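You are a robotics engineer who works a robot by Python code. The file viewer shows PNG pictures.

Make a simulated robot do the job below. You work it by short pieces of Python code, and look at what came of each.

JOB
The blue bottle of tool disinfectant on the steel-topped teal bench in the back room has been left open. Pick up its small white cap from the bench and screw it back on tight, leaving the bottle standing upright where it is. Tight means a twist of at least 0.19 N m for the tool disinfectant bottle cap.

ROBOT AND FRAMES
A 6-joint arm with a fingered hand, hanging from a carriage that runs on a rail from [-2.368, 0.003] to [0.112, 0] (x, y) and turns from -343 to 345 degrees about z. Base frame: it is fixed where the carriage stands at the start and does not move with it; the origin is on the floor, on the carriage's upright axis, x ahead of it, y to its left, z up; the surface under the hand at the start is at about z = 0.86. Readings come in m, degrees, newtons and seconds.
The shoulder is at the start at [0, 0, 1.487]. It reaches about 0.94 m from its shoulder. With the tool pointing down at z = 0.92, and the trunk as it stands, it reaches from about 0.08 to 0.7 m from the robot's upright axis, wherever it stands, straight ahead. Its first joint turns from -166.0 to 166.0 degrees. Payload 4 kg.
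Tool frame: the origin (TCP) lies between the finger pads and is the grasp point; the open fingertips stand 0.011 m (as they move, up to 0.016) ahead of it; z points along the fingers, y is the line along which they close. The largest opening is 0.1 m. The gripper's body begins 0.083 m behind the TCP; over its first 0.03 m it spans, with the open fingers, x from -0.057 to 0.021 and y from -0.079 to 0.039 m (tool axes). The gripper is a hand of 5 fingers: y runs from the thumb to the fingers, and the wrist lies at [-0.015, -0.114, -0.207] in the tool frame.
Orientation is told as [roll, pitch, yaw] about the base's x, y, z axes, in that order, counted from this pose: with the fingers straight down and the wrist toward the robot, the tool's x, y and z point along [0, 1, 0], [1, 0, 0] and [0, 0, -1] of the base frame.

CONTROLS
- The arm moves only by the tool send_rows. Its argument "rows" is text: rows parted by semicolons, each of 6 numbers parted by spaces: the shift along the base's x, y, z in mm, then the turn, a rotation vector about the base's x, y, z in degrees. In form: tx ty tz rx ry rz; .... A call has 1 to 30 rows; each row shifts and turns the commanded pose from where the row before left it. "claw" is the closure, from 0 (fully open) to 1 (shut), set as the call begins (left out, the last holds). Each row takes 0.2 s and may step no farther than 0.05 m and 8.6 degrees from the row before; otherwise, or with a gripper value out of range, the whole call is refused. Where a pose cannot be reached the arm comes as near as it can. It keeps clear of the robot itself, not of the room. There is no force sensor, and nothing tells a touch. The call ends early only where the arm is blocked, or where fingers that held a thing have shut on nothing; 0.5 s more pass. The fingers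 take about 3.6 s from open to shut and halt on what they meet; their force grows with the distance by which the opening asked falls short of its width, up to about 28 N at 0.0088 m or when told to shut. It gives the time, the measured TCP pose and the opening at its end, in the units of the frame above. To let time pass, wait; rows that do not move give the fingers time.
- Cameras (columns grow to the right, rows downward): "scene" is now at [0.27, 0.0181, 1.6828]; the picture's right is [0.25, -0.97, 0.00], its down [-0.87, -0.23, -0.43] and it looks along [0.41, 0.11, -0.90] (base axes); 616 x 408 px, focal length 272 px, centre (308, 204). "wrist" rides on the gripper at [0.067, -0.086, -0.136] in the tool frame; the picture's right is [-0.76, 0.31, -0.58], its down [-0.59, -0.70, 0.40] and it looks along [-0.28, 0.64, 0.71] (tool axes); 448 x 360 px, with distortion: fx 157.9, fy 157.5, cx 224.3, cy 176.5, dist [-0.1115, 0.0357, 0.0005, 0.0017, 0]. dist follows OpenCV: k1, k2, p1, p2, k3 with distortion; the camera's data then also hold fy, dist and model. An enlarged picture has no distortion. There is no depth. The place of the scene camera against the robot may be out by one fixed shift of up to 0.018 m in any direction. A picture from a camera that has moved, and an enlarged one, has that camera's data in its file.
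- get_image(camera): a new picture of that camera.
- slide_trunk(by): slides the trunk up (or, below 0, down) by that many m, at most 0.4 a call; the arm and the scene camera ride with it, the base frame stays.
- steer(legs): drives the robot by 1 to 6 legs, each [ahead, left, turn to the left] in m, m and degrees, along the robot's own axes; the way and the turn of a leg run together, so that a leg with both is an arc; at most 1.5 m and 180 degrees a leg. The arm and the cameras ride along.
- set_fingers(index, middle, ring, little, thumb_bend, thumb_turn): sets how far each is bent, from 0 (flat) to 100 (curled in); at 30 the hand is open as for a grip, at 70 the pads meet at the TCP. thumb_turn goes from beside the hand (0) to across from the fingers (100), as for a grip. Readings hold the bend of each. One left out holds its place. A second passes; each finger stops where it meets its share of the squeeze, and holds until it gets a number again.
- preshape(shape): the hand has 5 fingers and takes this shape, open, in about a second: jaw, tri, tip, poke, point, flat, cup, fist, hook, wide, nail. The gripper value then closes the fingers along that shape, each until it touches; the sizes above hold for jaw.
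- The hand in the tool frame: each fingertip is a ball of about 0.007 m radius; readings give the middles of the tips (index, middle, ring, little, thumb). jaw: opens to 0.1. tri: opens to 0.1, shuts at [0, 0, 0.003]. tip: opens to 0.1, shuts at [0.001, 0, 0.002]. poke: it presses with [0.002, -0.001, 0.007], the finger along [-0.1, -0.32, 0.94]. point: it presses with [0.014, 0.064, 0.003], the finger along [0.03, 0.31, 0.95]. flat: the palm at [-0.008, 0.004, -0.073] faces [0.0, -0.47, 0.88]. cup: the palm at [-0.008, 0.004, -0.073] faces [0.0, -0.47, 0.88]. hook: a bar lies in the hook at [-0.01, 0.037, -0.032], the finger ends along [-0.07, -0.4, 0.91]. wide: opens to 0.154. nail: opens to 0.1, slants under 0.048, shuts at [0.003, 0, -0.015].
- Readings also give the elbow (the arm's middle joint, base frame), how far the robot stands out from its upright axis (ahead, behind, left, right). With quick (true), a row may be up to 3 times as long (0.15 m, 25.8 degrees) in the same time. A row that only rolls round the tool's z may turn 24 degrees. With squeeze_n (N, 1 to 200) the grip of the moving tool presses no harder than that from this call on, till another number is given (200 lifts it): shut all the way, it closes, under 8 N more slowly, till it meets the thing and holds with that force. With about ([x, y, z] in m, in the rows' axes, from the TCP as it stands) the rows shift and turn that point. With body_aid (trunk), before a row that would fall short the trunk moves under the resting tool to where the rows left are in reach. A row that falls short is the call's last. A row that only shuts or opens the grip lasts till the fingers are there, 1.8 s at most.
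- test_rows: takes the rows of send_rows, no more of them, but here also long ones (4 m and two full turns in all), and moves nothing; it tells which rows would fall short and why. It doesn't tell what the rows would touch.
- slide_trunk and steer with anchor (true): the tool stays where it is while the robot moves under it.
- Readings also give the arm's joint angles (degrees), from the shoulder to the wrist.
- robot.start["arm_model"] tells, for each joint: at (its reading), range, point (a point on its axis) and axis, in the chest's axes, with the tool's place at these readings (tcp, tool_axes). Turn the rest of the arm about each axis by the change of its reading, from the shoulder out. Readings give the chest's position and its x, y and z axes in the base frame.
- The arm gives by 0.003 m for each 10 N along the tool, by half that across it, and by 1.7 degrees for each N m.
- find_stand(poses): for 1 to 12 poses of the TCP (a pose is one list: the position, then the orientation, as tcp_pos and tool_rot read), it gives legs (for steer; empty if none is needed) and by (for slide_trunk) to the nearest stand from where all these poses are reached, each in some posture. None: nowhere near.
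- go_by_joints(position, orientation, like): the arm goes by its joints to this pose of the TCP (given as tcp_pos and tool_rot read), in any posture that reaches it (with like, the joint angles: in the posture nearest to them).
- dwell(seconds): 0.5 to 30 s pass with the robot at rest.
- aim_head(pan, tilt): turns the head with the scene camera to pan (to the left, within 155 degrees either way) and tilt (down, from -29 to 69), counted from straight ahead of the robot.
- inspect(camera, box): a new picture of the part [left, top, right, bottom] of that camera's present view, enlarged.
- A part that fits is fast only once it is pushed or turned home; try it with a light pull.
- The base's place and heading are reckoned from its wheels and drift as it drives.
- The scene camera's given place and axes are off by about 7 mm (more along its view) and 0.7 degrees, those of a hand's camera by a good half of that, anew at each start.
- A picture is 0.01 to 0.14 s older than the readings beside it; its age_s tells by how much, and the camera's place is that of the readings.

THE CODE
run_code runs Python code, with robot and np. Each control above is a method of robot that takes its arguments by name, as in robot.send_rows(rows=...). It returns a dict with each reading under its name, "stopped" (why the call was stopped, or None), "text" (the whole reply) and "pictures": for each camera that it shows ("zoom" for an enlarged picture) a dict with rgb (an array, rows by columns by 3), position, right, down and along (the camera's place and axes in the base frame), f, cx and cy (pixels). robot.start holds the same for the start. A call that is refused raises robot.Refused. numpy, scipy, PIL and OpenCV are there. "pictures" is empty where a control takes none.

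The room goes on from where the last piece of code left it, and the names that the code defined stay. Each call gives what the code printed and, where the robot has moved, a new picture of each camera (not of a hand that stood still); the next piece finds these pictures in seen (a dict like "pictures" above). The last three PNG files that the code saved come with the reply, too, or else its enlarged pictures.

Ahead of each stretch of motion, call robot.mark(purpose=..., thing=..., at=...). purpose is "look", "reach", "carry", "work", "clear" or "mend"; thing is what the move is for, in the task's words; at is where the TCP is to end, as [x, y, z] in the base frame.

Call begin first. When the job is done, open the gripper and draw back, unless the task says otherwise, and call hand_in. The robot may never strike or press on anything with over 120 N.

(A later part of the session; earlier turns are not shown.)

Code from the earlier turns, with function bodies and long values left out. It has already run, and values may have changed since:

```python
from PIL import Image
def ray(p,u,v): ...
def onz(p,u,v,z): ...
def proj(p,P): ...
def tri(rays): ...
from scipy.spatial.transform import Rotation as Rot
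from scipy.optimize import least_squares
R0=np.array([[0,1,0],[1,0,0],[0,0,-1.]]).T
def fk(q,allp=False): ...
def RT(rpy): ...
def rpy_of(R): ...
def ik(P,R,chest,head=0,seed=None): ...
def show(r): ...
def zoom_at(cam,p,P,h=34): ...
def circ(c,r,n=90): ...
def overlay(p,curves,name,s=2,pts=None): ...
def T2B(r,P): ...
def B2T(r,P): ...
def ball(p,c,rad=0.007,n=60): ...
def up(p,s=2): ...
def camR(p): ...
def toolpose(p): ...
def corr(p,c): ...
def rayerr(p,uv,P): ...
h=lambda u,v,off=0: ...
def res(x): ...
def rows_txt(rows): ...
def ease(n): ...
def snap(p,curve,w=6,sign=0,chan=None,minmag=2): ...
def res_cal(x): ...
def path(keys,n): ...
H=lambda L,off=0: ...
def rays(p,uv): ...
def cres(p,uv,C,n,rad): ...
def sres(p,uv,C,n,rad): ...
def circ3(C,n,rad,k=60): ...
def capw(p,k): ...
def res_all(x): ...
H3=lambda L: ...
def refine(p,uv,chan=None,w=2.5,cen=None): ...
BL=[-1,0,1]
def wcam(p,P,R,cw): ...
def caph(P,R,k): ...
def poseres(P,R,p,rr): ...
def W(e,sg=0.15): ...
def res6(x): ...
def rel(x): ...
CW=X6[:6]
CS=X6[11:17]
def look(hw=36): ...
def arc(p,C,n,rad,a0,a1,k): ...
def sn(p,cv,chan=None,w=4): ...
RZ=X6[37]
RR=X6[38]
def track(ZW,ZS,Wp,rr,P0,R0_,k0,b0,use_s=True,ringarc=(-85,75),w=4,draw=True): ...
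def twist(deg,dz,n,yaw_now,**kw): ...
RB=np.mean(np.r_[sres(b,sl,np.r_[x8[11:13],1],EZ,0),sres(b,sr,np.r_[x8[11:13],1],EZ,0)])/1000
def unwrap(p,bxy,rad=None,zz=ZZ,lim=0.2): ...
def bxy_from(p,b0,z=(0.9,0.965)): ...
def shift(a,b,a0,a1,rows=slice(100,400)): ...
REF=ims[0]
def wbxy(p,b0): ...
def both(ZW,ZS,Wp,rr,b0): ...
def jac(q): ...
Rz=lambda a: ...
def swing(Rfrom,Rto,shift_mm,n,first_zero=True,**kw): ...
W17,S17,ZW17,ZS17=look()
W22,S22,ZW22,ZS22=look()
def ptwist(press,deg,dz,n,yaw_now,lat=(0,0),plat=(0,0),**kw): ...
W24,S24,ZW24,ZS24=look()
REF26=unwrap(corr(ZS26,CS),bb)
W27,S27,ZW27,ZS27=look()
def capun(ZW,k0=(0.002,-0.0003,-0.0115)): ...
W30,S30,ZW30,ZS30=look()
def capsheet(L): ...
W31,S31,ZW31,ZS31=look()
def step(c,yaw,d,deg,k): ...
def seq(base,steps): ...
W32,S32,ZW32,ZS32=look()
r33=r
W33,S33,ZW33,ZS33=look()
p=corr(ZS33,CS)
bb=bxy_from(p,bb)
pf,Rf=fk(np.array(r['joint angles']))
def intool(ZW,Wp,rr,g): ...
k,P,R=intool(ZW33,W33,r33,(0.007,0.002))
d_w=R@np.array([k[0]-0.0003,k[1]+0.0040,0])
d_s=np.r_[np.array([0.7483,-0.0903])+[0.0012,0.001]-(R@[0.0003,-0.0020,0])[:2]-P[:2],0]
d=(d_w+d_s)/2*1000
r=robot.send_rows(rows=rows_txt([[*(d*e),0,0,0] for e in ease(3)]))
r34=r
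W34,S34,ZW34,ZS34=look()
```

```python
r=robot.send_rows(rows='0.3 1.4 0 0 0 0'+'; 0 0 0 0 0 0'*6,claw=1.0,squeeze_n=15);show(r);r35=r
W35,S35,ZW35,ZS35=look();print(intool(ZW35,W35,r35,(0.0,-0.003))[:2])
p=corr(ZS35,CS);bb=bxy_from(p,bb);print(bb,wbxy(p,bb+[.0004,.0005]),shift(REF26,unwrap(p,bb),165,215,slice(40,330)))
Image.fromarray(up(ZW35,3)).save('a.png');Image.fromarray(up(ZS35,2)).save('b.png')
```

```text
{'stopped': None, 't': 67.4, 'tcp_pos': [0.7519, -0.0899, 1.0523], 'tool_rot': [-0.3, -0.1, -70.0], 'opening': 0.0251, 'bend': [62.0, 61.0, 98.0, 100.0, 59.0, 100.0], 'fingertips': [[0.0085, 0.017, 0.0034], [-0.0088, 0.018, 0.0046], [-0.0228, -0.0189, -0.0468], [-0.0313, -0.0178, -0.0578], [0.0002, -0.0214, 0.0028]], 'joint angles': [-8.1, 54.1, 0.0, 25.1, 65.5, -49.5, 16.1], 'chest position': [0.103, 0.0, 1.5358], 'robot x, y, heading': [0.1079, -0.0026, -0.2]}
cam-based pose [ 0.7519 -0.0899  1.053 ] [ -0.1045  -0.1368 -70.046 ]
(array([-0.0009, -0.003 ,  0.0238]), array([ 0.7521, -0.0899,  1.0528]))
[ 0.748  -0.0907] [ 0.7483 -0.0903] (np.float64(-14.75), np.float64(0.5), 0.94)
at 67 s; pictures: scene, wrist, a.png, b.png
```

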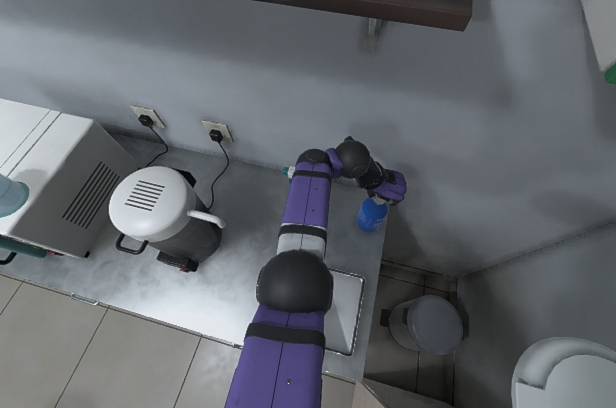

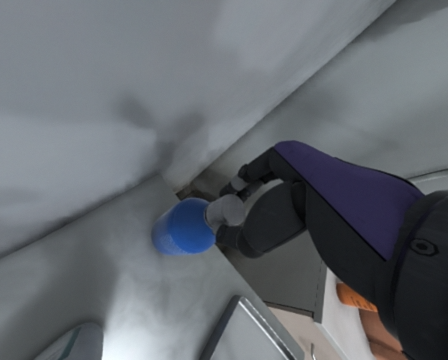

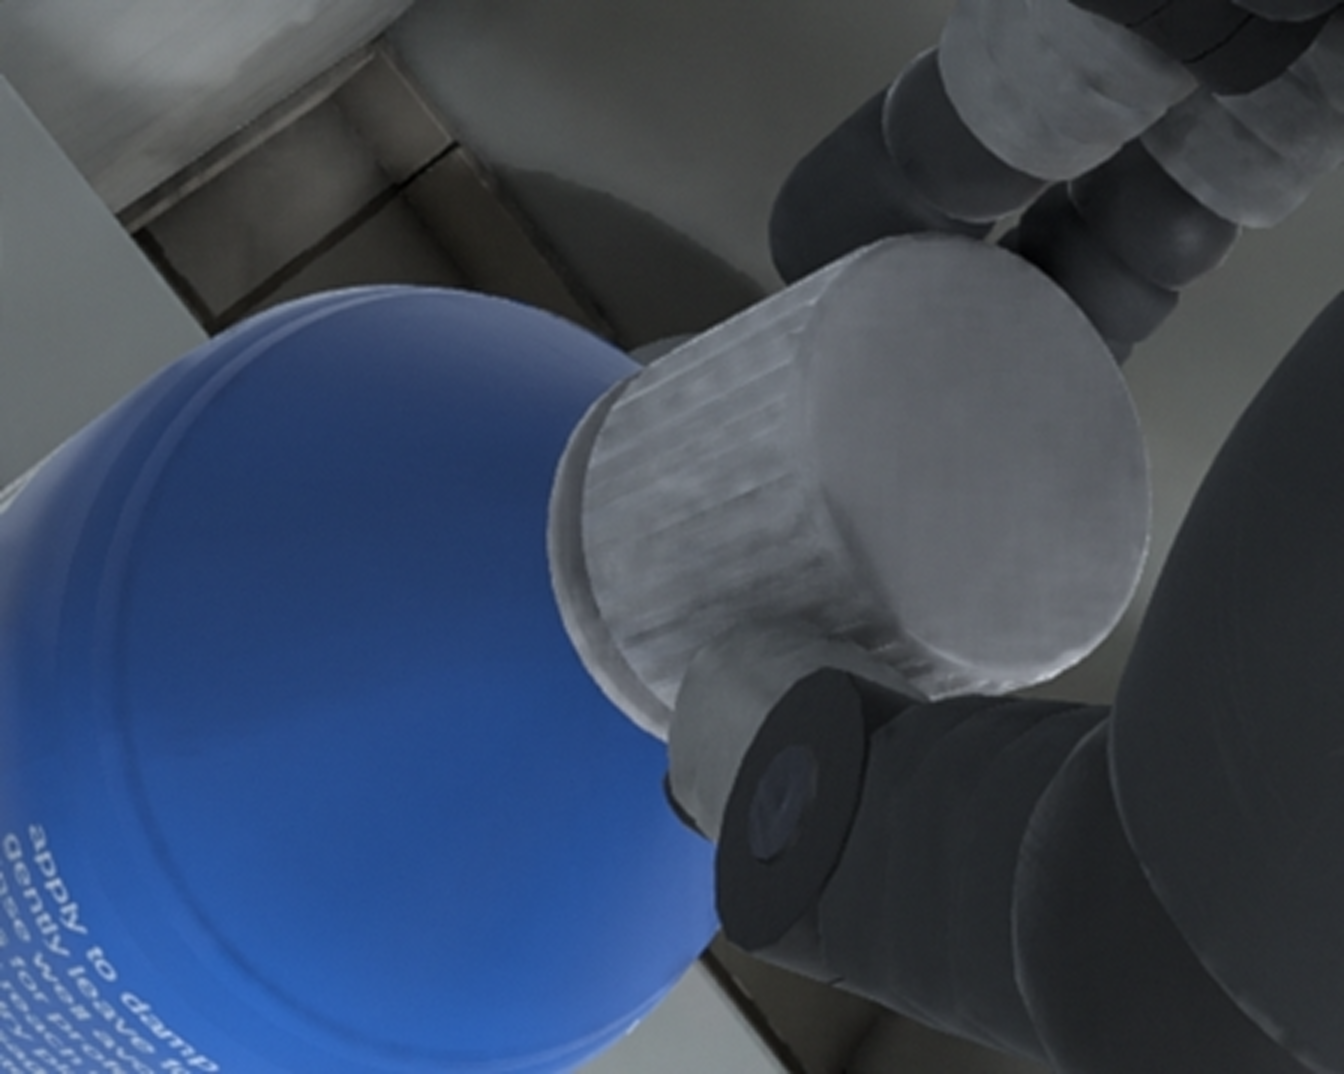

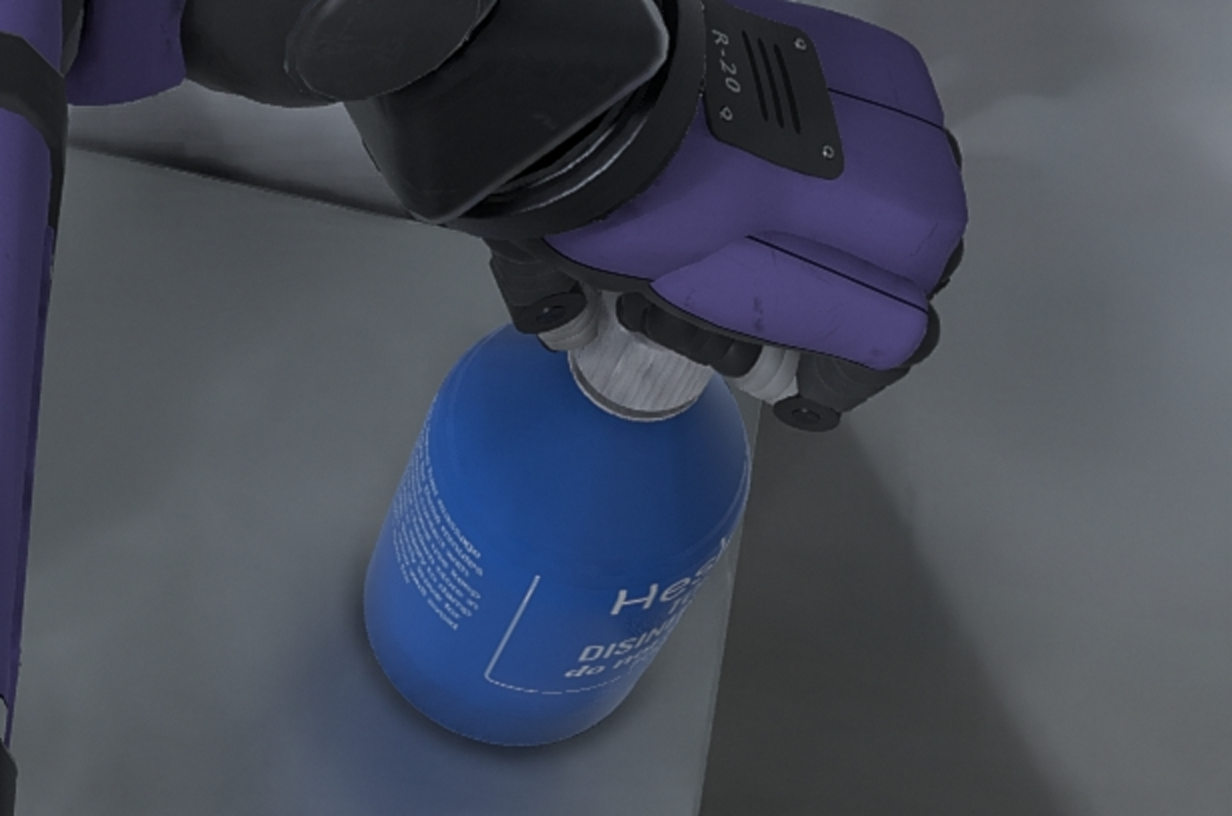

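```python
KAX=np.array([-0.0008,-0.0011,0.004])
robot.mark(purpose='mend',thing='blue bottle of tool disinfectant',at=[0.738,-0.088,1.0528])
ab=Rz(-70).as_matrix()@R0@KAX
rows=[[0,0,3.5,0,0,0]]+[[-12.5*e,0.3*e,0,0,0,104*e] for e in ease(19)]+[[0,0,-2,0,0,0],[0,0,-1.5,0,0,0]]
r=robot.send_rows(rows=rows_txt(rows),about=[float(v) for v in ab]);show(r);r36=r
W36,S36,ZW36,ZS36=look();print(intool(ZW36,W36,r36,(0.0,-0.003))[:2])
p=corr(ZS36,CS);bb=bxy_from(p,[0.7365,-0.09]);bb=bxy_from(p,bb);print(bb,wbxy(p,bb+[.0004,.0005]),shift(REF,unwrap(p,bb),150,205))
pf,Rf=fk(np.array(r['joint angles']));print('fk',pf+r['chest position'],rpy_of(Rf),r['chest axes'][0])
Image.fromarray(up(ZW36,3)).save('a.png');Image.fromarray(up(ZS36,2)).save('b.png')
capsheet([(ZW27,(.002,.001)),(ZW31,(.0,.005)),(ZW35,(-.0005,-.004)),(ZW36,(-.0005,-.004))])
```

```text
{'stopped': None, 't': 72.3, 'tcp_pos': [0.7387, -0.0867, 1.0539], 'tool_rot': [-0.1, 0.0, 34.1], 'opening': 0.0216, 'bend': [62.0, 61.0, 100.0, 100.0, 59.0, 100.0], 'fingertips': [[0.0085, 0.017, 0.0034], [-0.0084, 0.0183, 0.004], [-0.0215, -0.0185, -0.0556], [-0.0317, -0.0169, -0.062], [0.0002, -0.0214, 0.0028]], 'joint angles': [23.3, 42.7, 0.0, 49.1, -59.2, -54.0, 2.4], 'chest position': [0.1029, 0.0, 1.5359], 'robot x, y, heading': [0.1079, -0.0026, -0.2]}
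cam-based pose [ 0.7387 -0.0882  1.0522] [-0.0225  0.0306 33.934 ]
(array([ 0.    , -0.003 ,  0.0244]), array([ 0.7389, -0.0876,  1.0534]))
[ 0.7334 -0.0879] [ 0.7365 -0.0899] (np.float64(14.0), np.float64(-3.5), 0.85)
fk [ 0.7394 -0.0879  1.0532] [-0.1078  0.0413 33.972 ] [1.0, 0.0, -0.0001]
[ 0.0023  0.001  -0.0115] [-0.0001  0.005  -0.0115] [-0.     -0.0038 -0.0115] [ 0.0009 -0.0044 -0.0115]
at 72 s; pictures: scene, wrist, a.png, b.png, c.png
```

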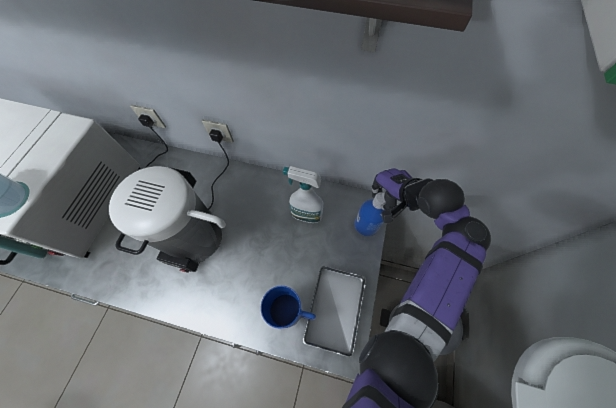

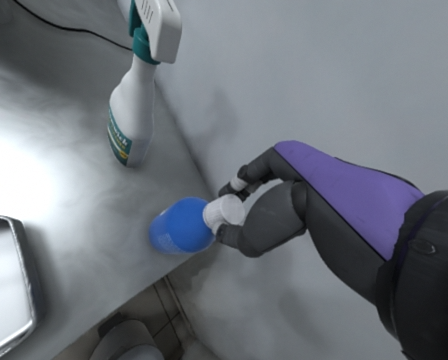

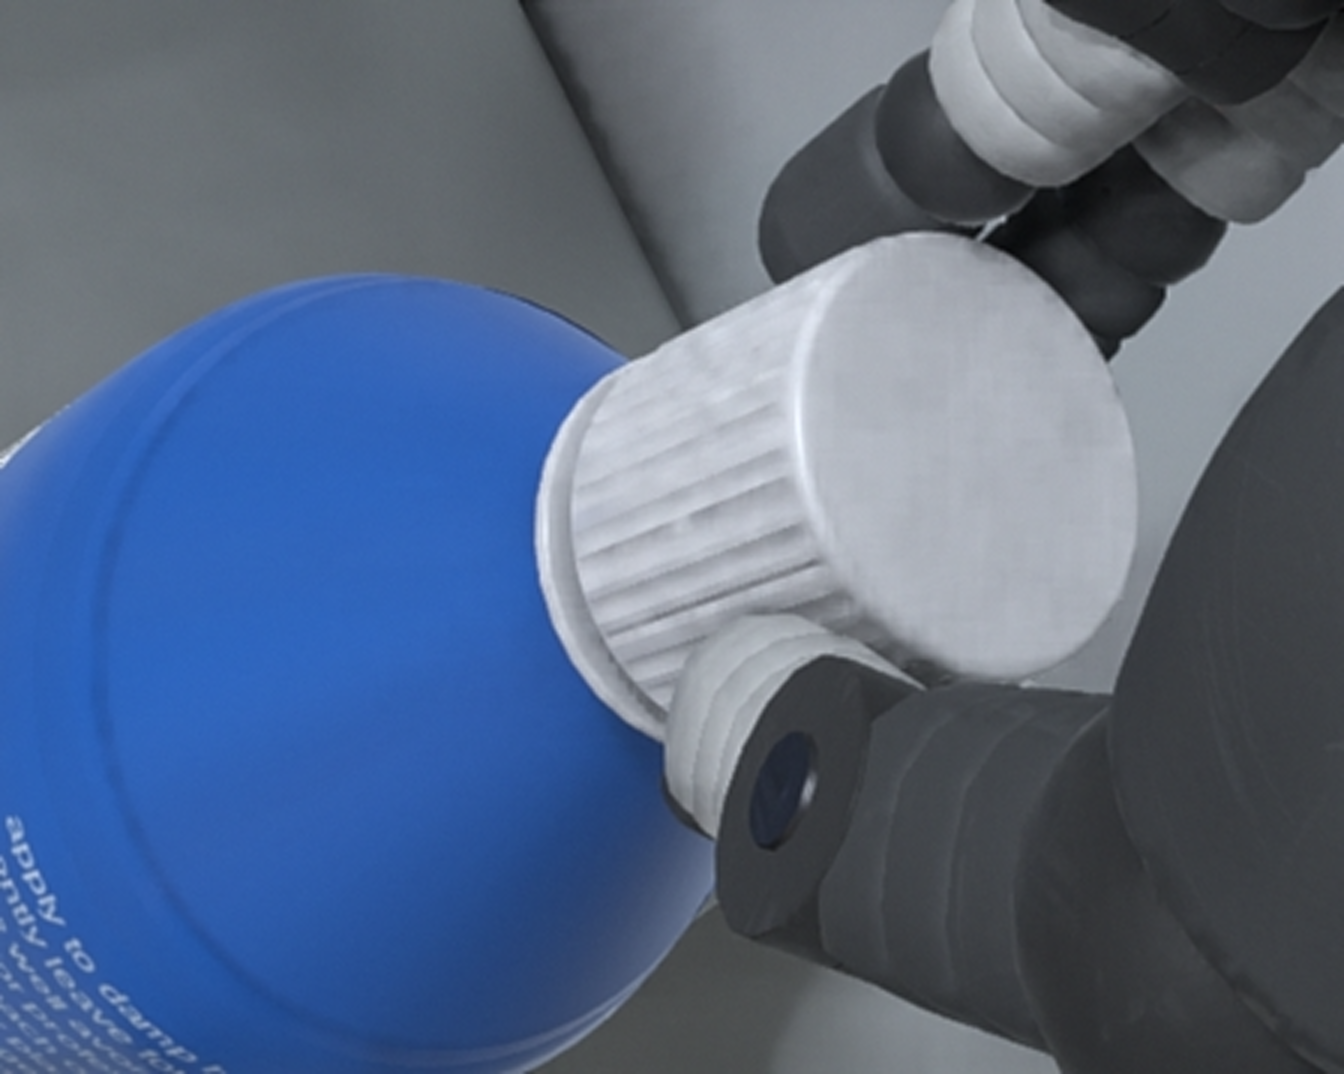

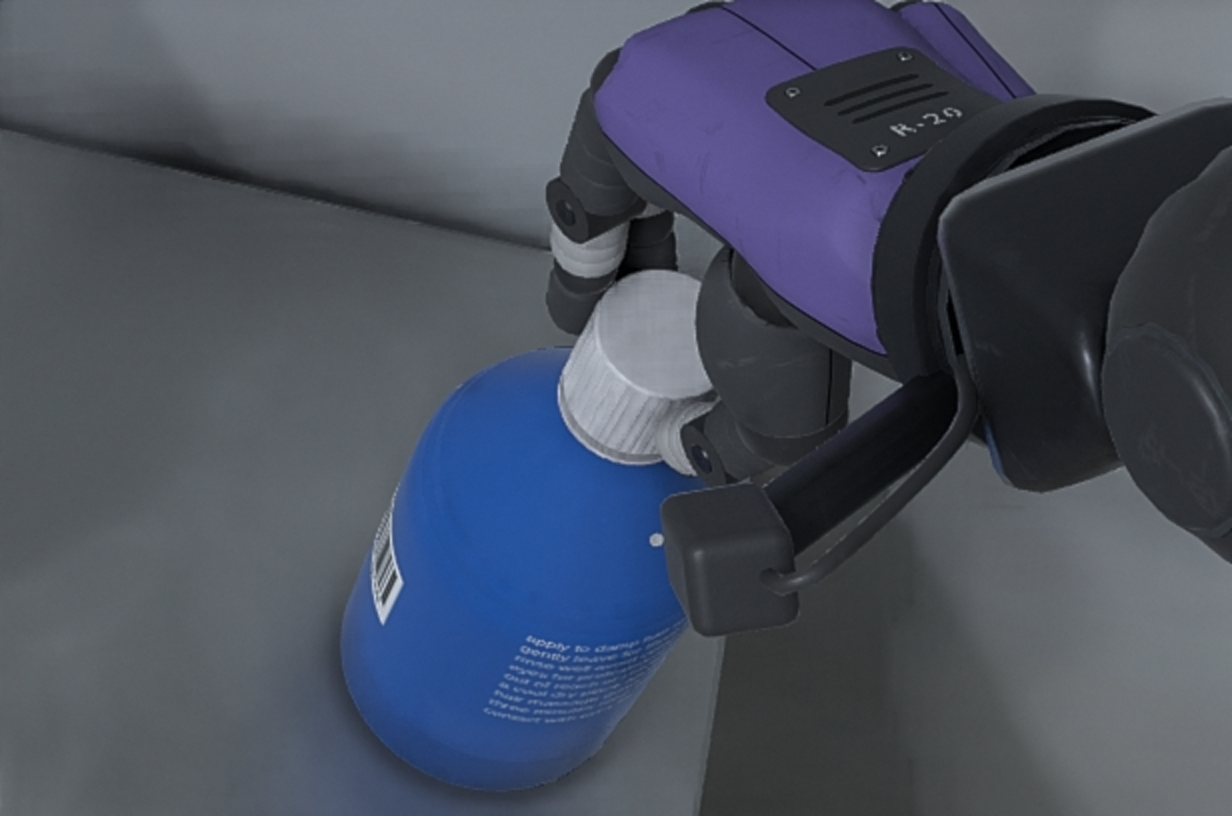

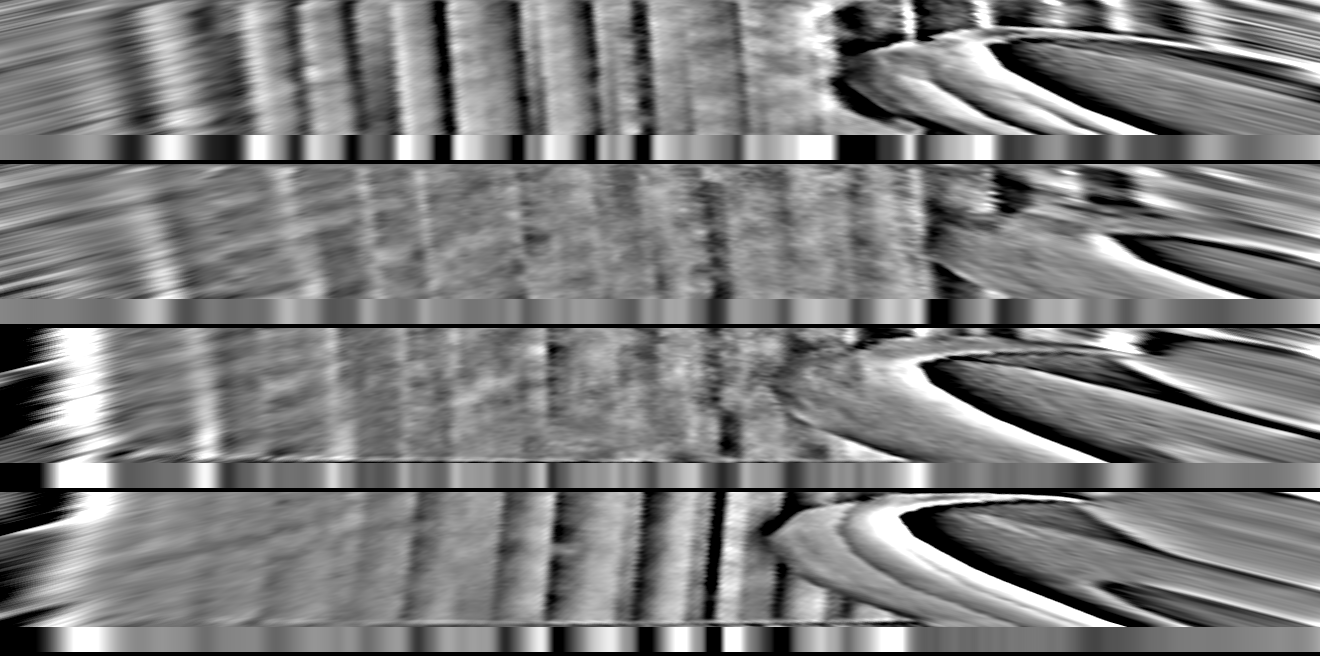

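```python
def axisfit(ZS,b0,t0,draw=None,zr=(0.885,0.935)):
    p=corr(ZS,CS);top=wbxy(p,t0);b=np.array(b0,float)
    for it in range(3):
        B=np.r_[b,0.866];n=np.r_[top,RZ]-B;n/=np.linalg.norm(n)
        e=p['position'][:2]-b;D=np.linalg.norm(e);a0=np.arctan2(e[1],e[0]);da=np.arccos(RB/D);obs=[]
        for sg in (1,-1):
            cv=np.array([B+n*(zz-0.866)+RB*np.array([np.cos(a0+sg*da),np.sin(a0+sg*da),0]) for zz in np.linspace(*zr,8)])
            obs.append(sn(p,cv,BL,6 if it==0 else 3))
        obs=np.vstack(obs);ob=sn(p,arc(p,B,n,RB-0.001,-60,60,14),BL,7 if it==0 else 4)
        def f(x):
            B=np.r_[x,0.866];n=np.r_[top,RZ]-B;n/=np.linalg.norm(n)
            return np.r_[sres(p,obs,B,n,RB),cres(p,ob,B,n,RB-0.001)]
        b=least_squares(f,b,loss='soft_l1',f_scale=0.3,x_scale=.001).x
    if draw: overlay(p,[circ3(B,n,RB-.001),circ3(np.r_[top,RZ],n,RR)],draw,2,np.vstack([obs,ob]))
    print('top',top,'base',b,'base-top mm',((b-top)*1000).round(1));return top,b
axisfit(ZS17,[.7374,-.0918],[.7378,-.0913]);axisfit(ZS22,[.7389,-.0952],[.7393,-.0947]);axisfit(ZS35,[.748,-.0907],[.7483,-.0903]);axisfit(ZS24,[.7412,-.091],[.7414,-.0907])
axisfit(ZS30,[.7438,-.0925],[.744,-.0921]);axisfit(ZS31,[.7445,-.0932],[.7448,-.0928])
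top,base=axisfit(ZS36,[.7330,-.087],[.7365,-.0899],'b.png')
```

```text
top [ 0.7378 -0.0913] base [ 0.7373 -0.092 ] base-top mm [-0.5 -0.7]
top [ 0.7392 -0.0947] base [ 0.7388 -0.0955] base-top mm [-0.4 -0.8]
top [ 0.7483 -0.0903] base [ 0.7478 -0.091 ] base-top mm [-0.4 -0.6]
top [ 0.7414 -0.0907] base [ 0.7411 -0.0912] base-top mm [-0.3 -0.5]
top [ 0.744  -0.0922] base [ 0.7435 -0.0929] base-top mm [-0.5 -0.7]
top [ 0.7448 -0.0928] base [ 0.7443 -0.0935] base-top mm [-0.5 -0.7]
top [ 0.7366 -0.0899] base [ 0.7331 -0.0871] base-top mm [-3.5  2.7]
at 72 s; pictures: b.png
```

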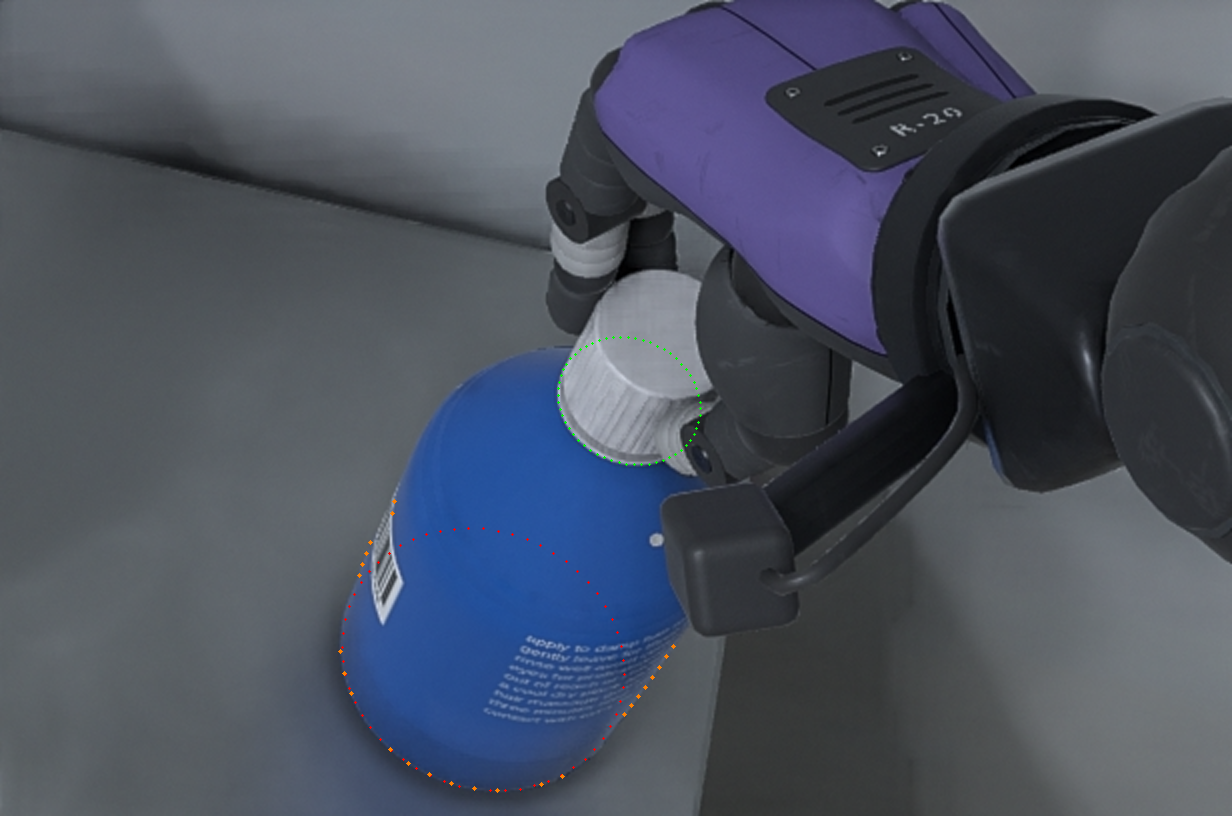

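```python
robot.mark(purpose='work',thing='small white cap',at=[0.7355,-0.084,1.050])
def status(r,g=(0,-0.003)):
    global top,base
    Wp,Sp,ZW,ZS=look();k,P,R=intool(ZW,Wp,r,g);pf,Rf=fk(np.array(r['joint angles']))
    yaw=np.mean([r['tool_rot'][2],rpy_of(toolpose(Wp)[1])[2],rpy_of(Rf)[2]])
    print('in tool',k,'P',P,'yaw',round(yaw,2),'chest tilt',r['chest axes'][0][2])
    top,base=axisfit(ZS,base,(P+R@[k[0],k[1]+.0019,0])[:2]-[.0012,.001])
    print('bottle turn',shift(REF,unwrap(corr(ZS,CS),(top+base)/2-[.0002,.0002]),155,195))
    Image.fromarray(up(ZW,3)).save('a.png');Image.fromarray(up(ZS,2)).save('b.png')
    return ZW,ZS
r=robot.send_rows(rows='-1.7 2 -0.5 0 0 0; -1.7 1.9 -0.7 0 0 0; -0.7 -0.1 -1.9 0 0 0; -0.8 -0.1 -1.9 0 0 0');show(r);r37=r
ZW37,ZS37=status(r)
```

```text
{'stopped': None, 't': 73.2, 'tcp_pos': [0.7353, -0.0831, 1.0531], 'tool_rot': [-0.3, -0.2, 33.9], 'opening': 0.0217, 'bend': [62.0, 61.0, 100.0, 100.0, 59.0, 100.0], 'fingertips': [[0.0085, 0.017, 0.0034], [-0.0084, 0.0183, 0.004], [-0.0215, -0.0185, -0.0556], [-0.0317, -0.0169, -0.062], [0.0002, -0.0214, 0.0028]], 'joint angles': [23.1, 41.4, 0.0, 51.2, -59.8, -54.3, 3.3], 'chest position': [0.1033, 0.0, 1.5359], 'robot x, y, heading': [0.1079, -0.0026, -0.2]}
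cam-based pose [ 0.7357 -0.083   1.0516] [-0.2032 -0.1569 33.9835]
in tool [-0.0003 -0.0032  0.0233] P [ 0.7355 -0.0832  1.0523] yaw 33.98 chest tilt 0.0005
top [ 0.7333 -0.0862] base [ 0.7329 -0.0869] base-top mm [-0.4 -0.7]
bottle turn (np.float64(13.5), np.float64(-0.5), 0.95)
at 73 s; pictures: scene, wrist, a.png, b.png
```

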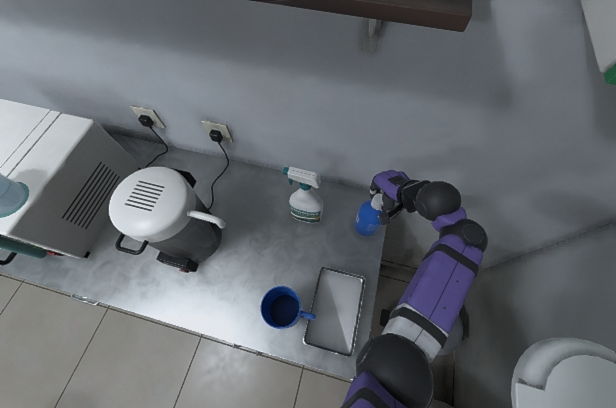

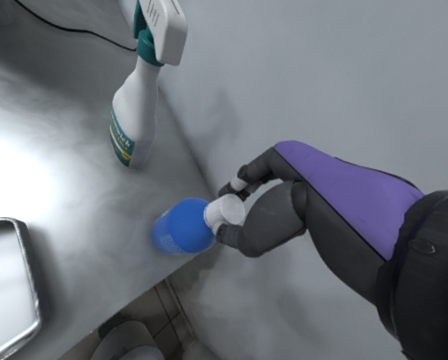

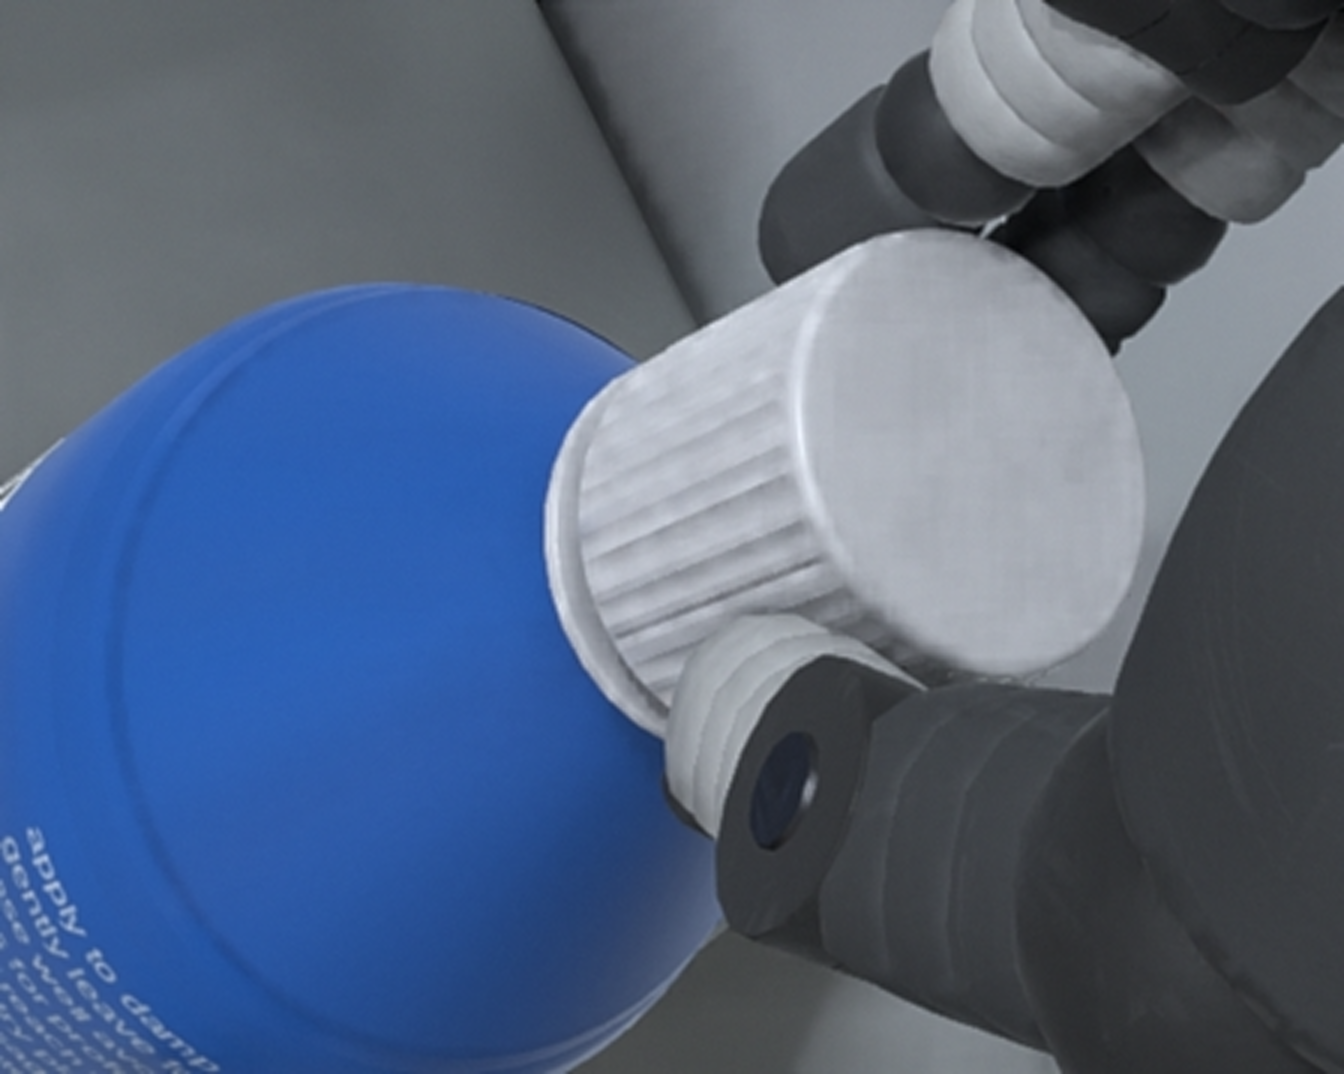

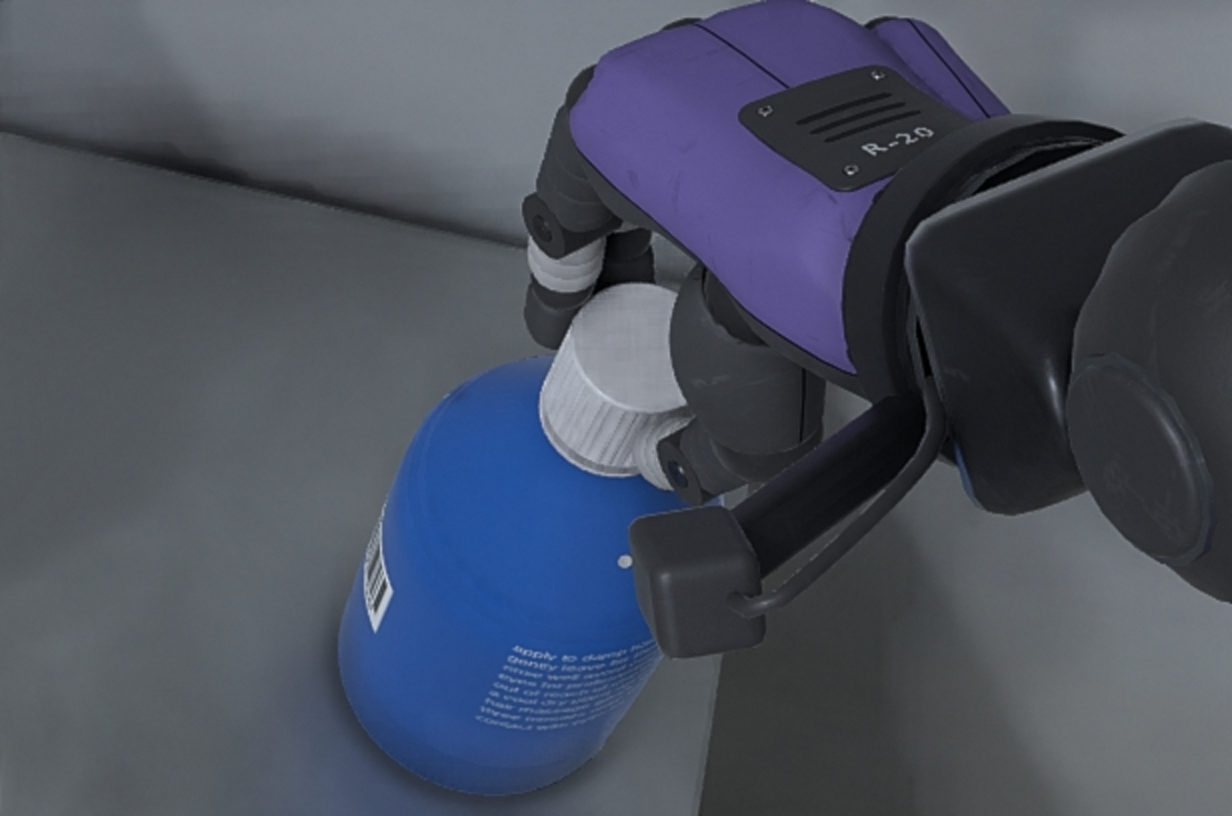

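```python
r=robot.send_rows(rows=rows_txt([[-5.0*e,0,-14*e,0,0,0] for e in ease(8)]),claw=1.0,squeeze_n=200);show(r);r38=r
ZW38,ZS38=status(r)
capsheet([(ZW37,(0,-.004)),(ZW38,(0,-.003))])
```

```text
{'stopped': None, 't': 75.0, 'tcp_pos': [0.736, -0.0848, 1.0495], 'tool_rot': [-0.7, -0.7, 34.0], 'opening': 0.0212, 'bend': [61.0, 62.0, 100.0, 100.0, 58.0, 100.0], 'fingertips': [[0.0085, 0.017, 0.0034], [-0.012, 0.0164, 0.0032], [-0.0215, -0.0185, -0.0556], [-0.0317, -0.0169, -0.062], [0.0006, -0.0189, 0.0022]], 'joint angles': [23.3, 40.8, 0.0, 51.6, -59.3, -53.6, 2.4], 'chest position': [0.1036, 0.0008, 1.5368], 'robot x, y, heading': [0.1079, -0.0026, -0.2]}
cam-based pose [ 0.7366 -0.0846  1.0485] [-0.6498 -0.8492 34.0082]
in tool [-0.0006 -0.0025  0.0204] P [ 0.7361 -0.0844  1.0494] yaw 34.03 chest tilt 0.0017
top [ 0.735 -0.087] base [ 0.7347 -0.0871] base-top mm [-0.4 -0. ]
bottle turn (np.float64(8.75), np.float64(-0.5), 0.97)
[ 0.0006 -0.0038 -0.0115] [-0.0019 -0.0007 -0.0115]
at 75 s; pictures: scene, wrist, a.png, b.png, c.png
```

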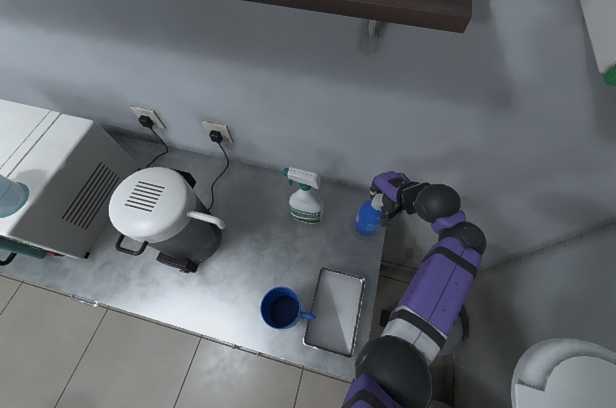

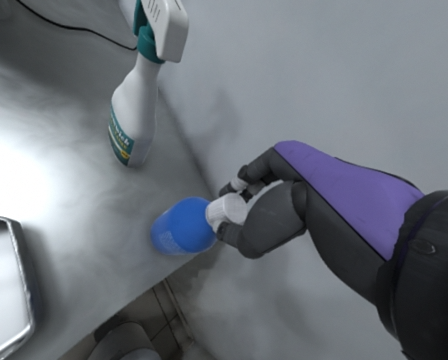

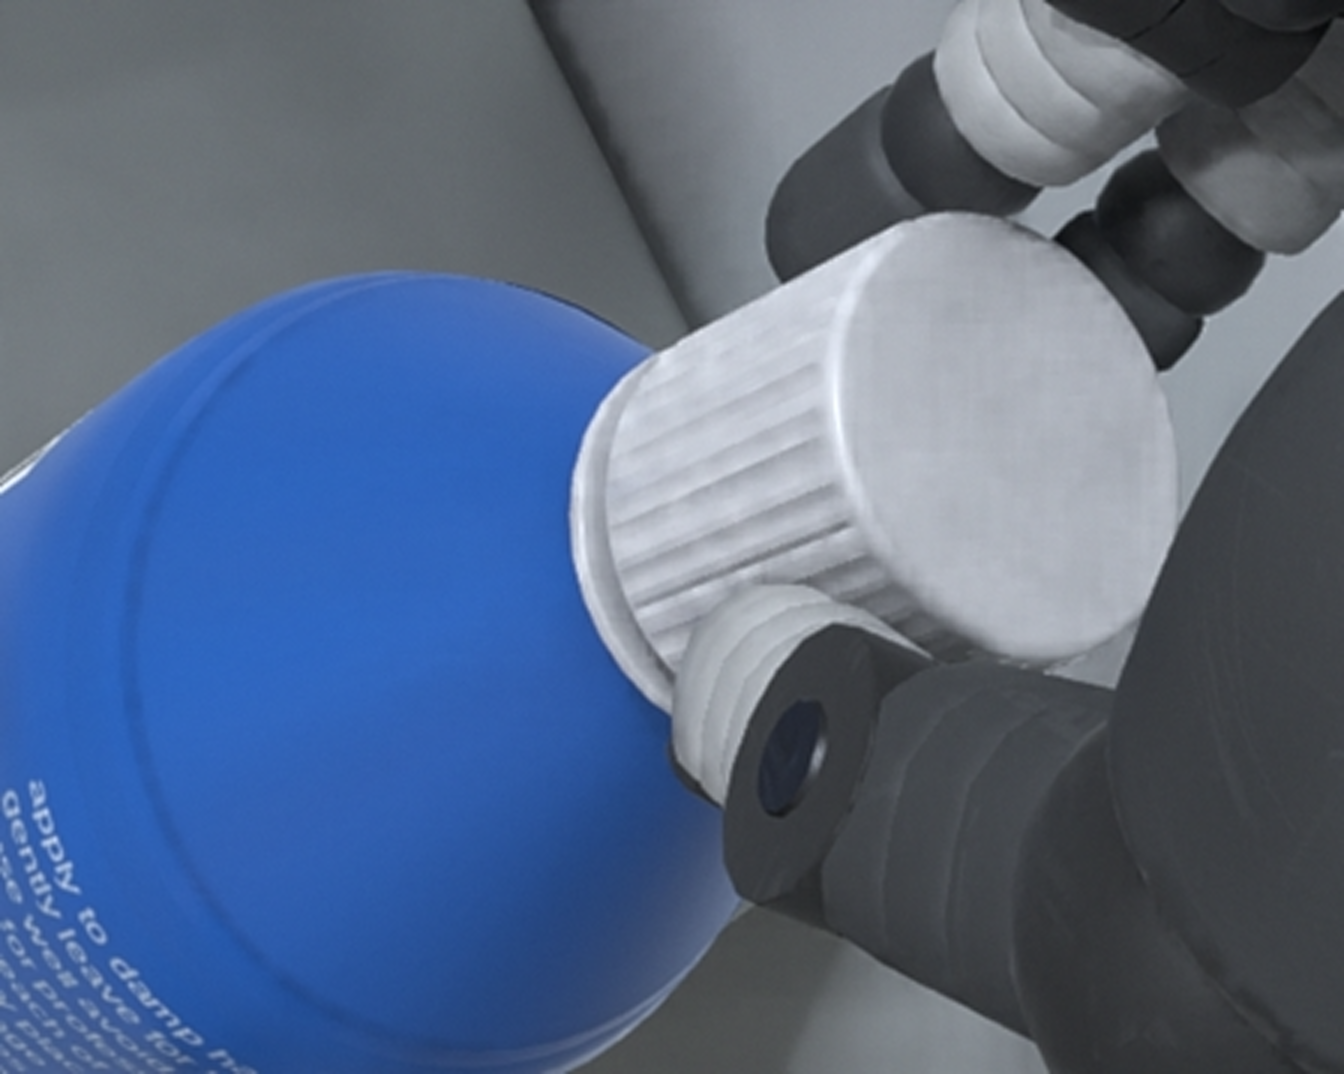

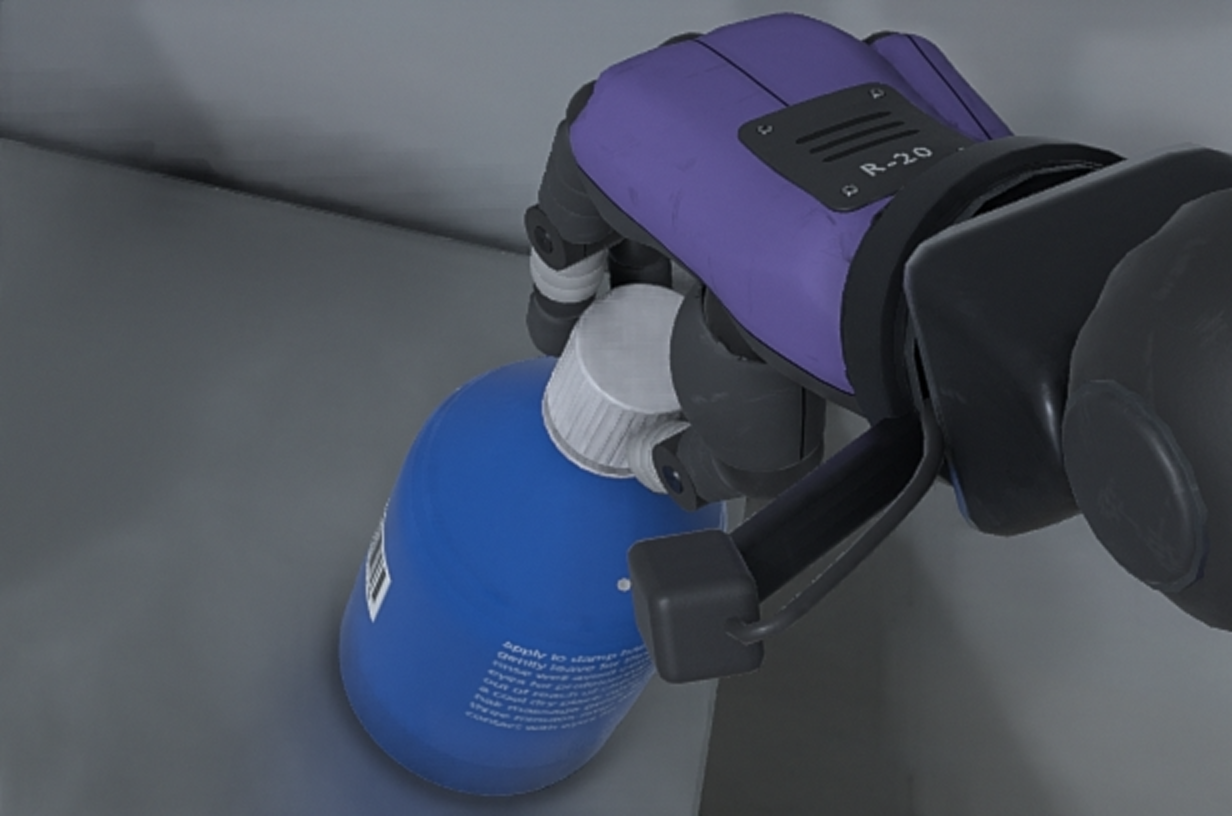

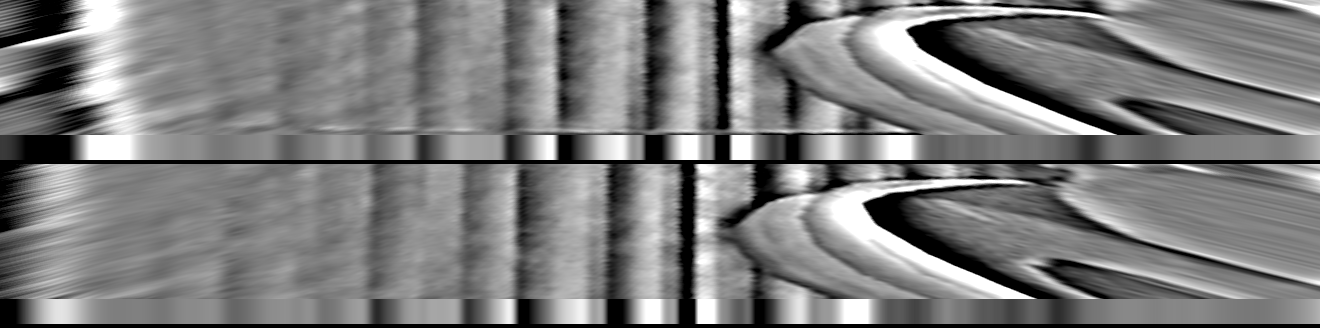

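```python
KAX=np.array([-0.0008,-0.0004,0.004])
r=ptwist(3,-14,-2.5,8,34,plat=(-1.1,0.9),lat=(-0.6,0.2));r39=r
ZW39,ZS39=status(r,(-0.0006,-0.0025))
capsheet([(ZW37,(0,-.004)),(ZW38,(-.002,-.001)),(ZW39,(-.002,-.001))])
```

```text
{'stopped': None, 't': 77.5, 'tcp_pos': [0.7354, -0.0824, 1.0469], 'tool_rot': [-0.7, -1.4, 20.3], 'opening': 0.0224, 'bend': [62.0, 60.0, 100.0, 100.0, 58.0, 100.0], 'fingertips': [[0.0085, 0.017, 0.0034], [-0.0115, 0.0196, 0.0032], [-0.0215, -0.0185, -0.0556], [-0.0317, -0.0169, -0.062], [-0.004, -0.0192, 0.0011]], 'joint angles': [20.8, 33.1, 0.0, 64.9, -48.2, -57.5, 8.6], 'chest position': [0.1039, 0.0009, 1.5368], 'robot x, y, heading': [0.1079, -0.0026, -0.2]}
cam-based pose [ 0.7356 -0.0849  1.0485] [-0.7164 -1.3491 20.2253]
in tool [-0.0026 -0.0013  0.0187] P [ 0.7352 -0.0833  1.0477] yaw 20.29 chest tilt 0.0021
top [ 0.7359 -0.0873] base [ 0.7354 -0.0879] base-top mm [-0.5 -0.6]
bottle turn (np.float64(5.75), np.float64(-0.5), 0.96)
[ 0.0006 -0.0038 -0.0115] [-0.0019 -0.0007 -0.0115] [-0.0044  0.002  -0.0115]
at 78 s; pictures: scene, wrist, a.png, b.png, c.png
```

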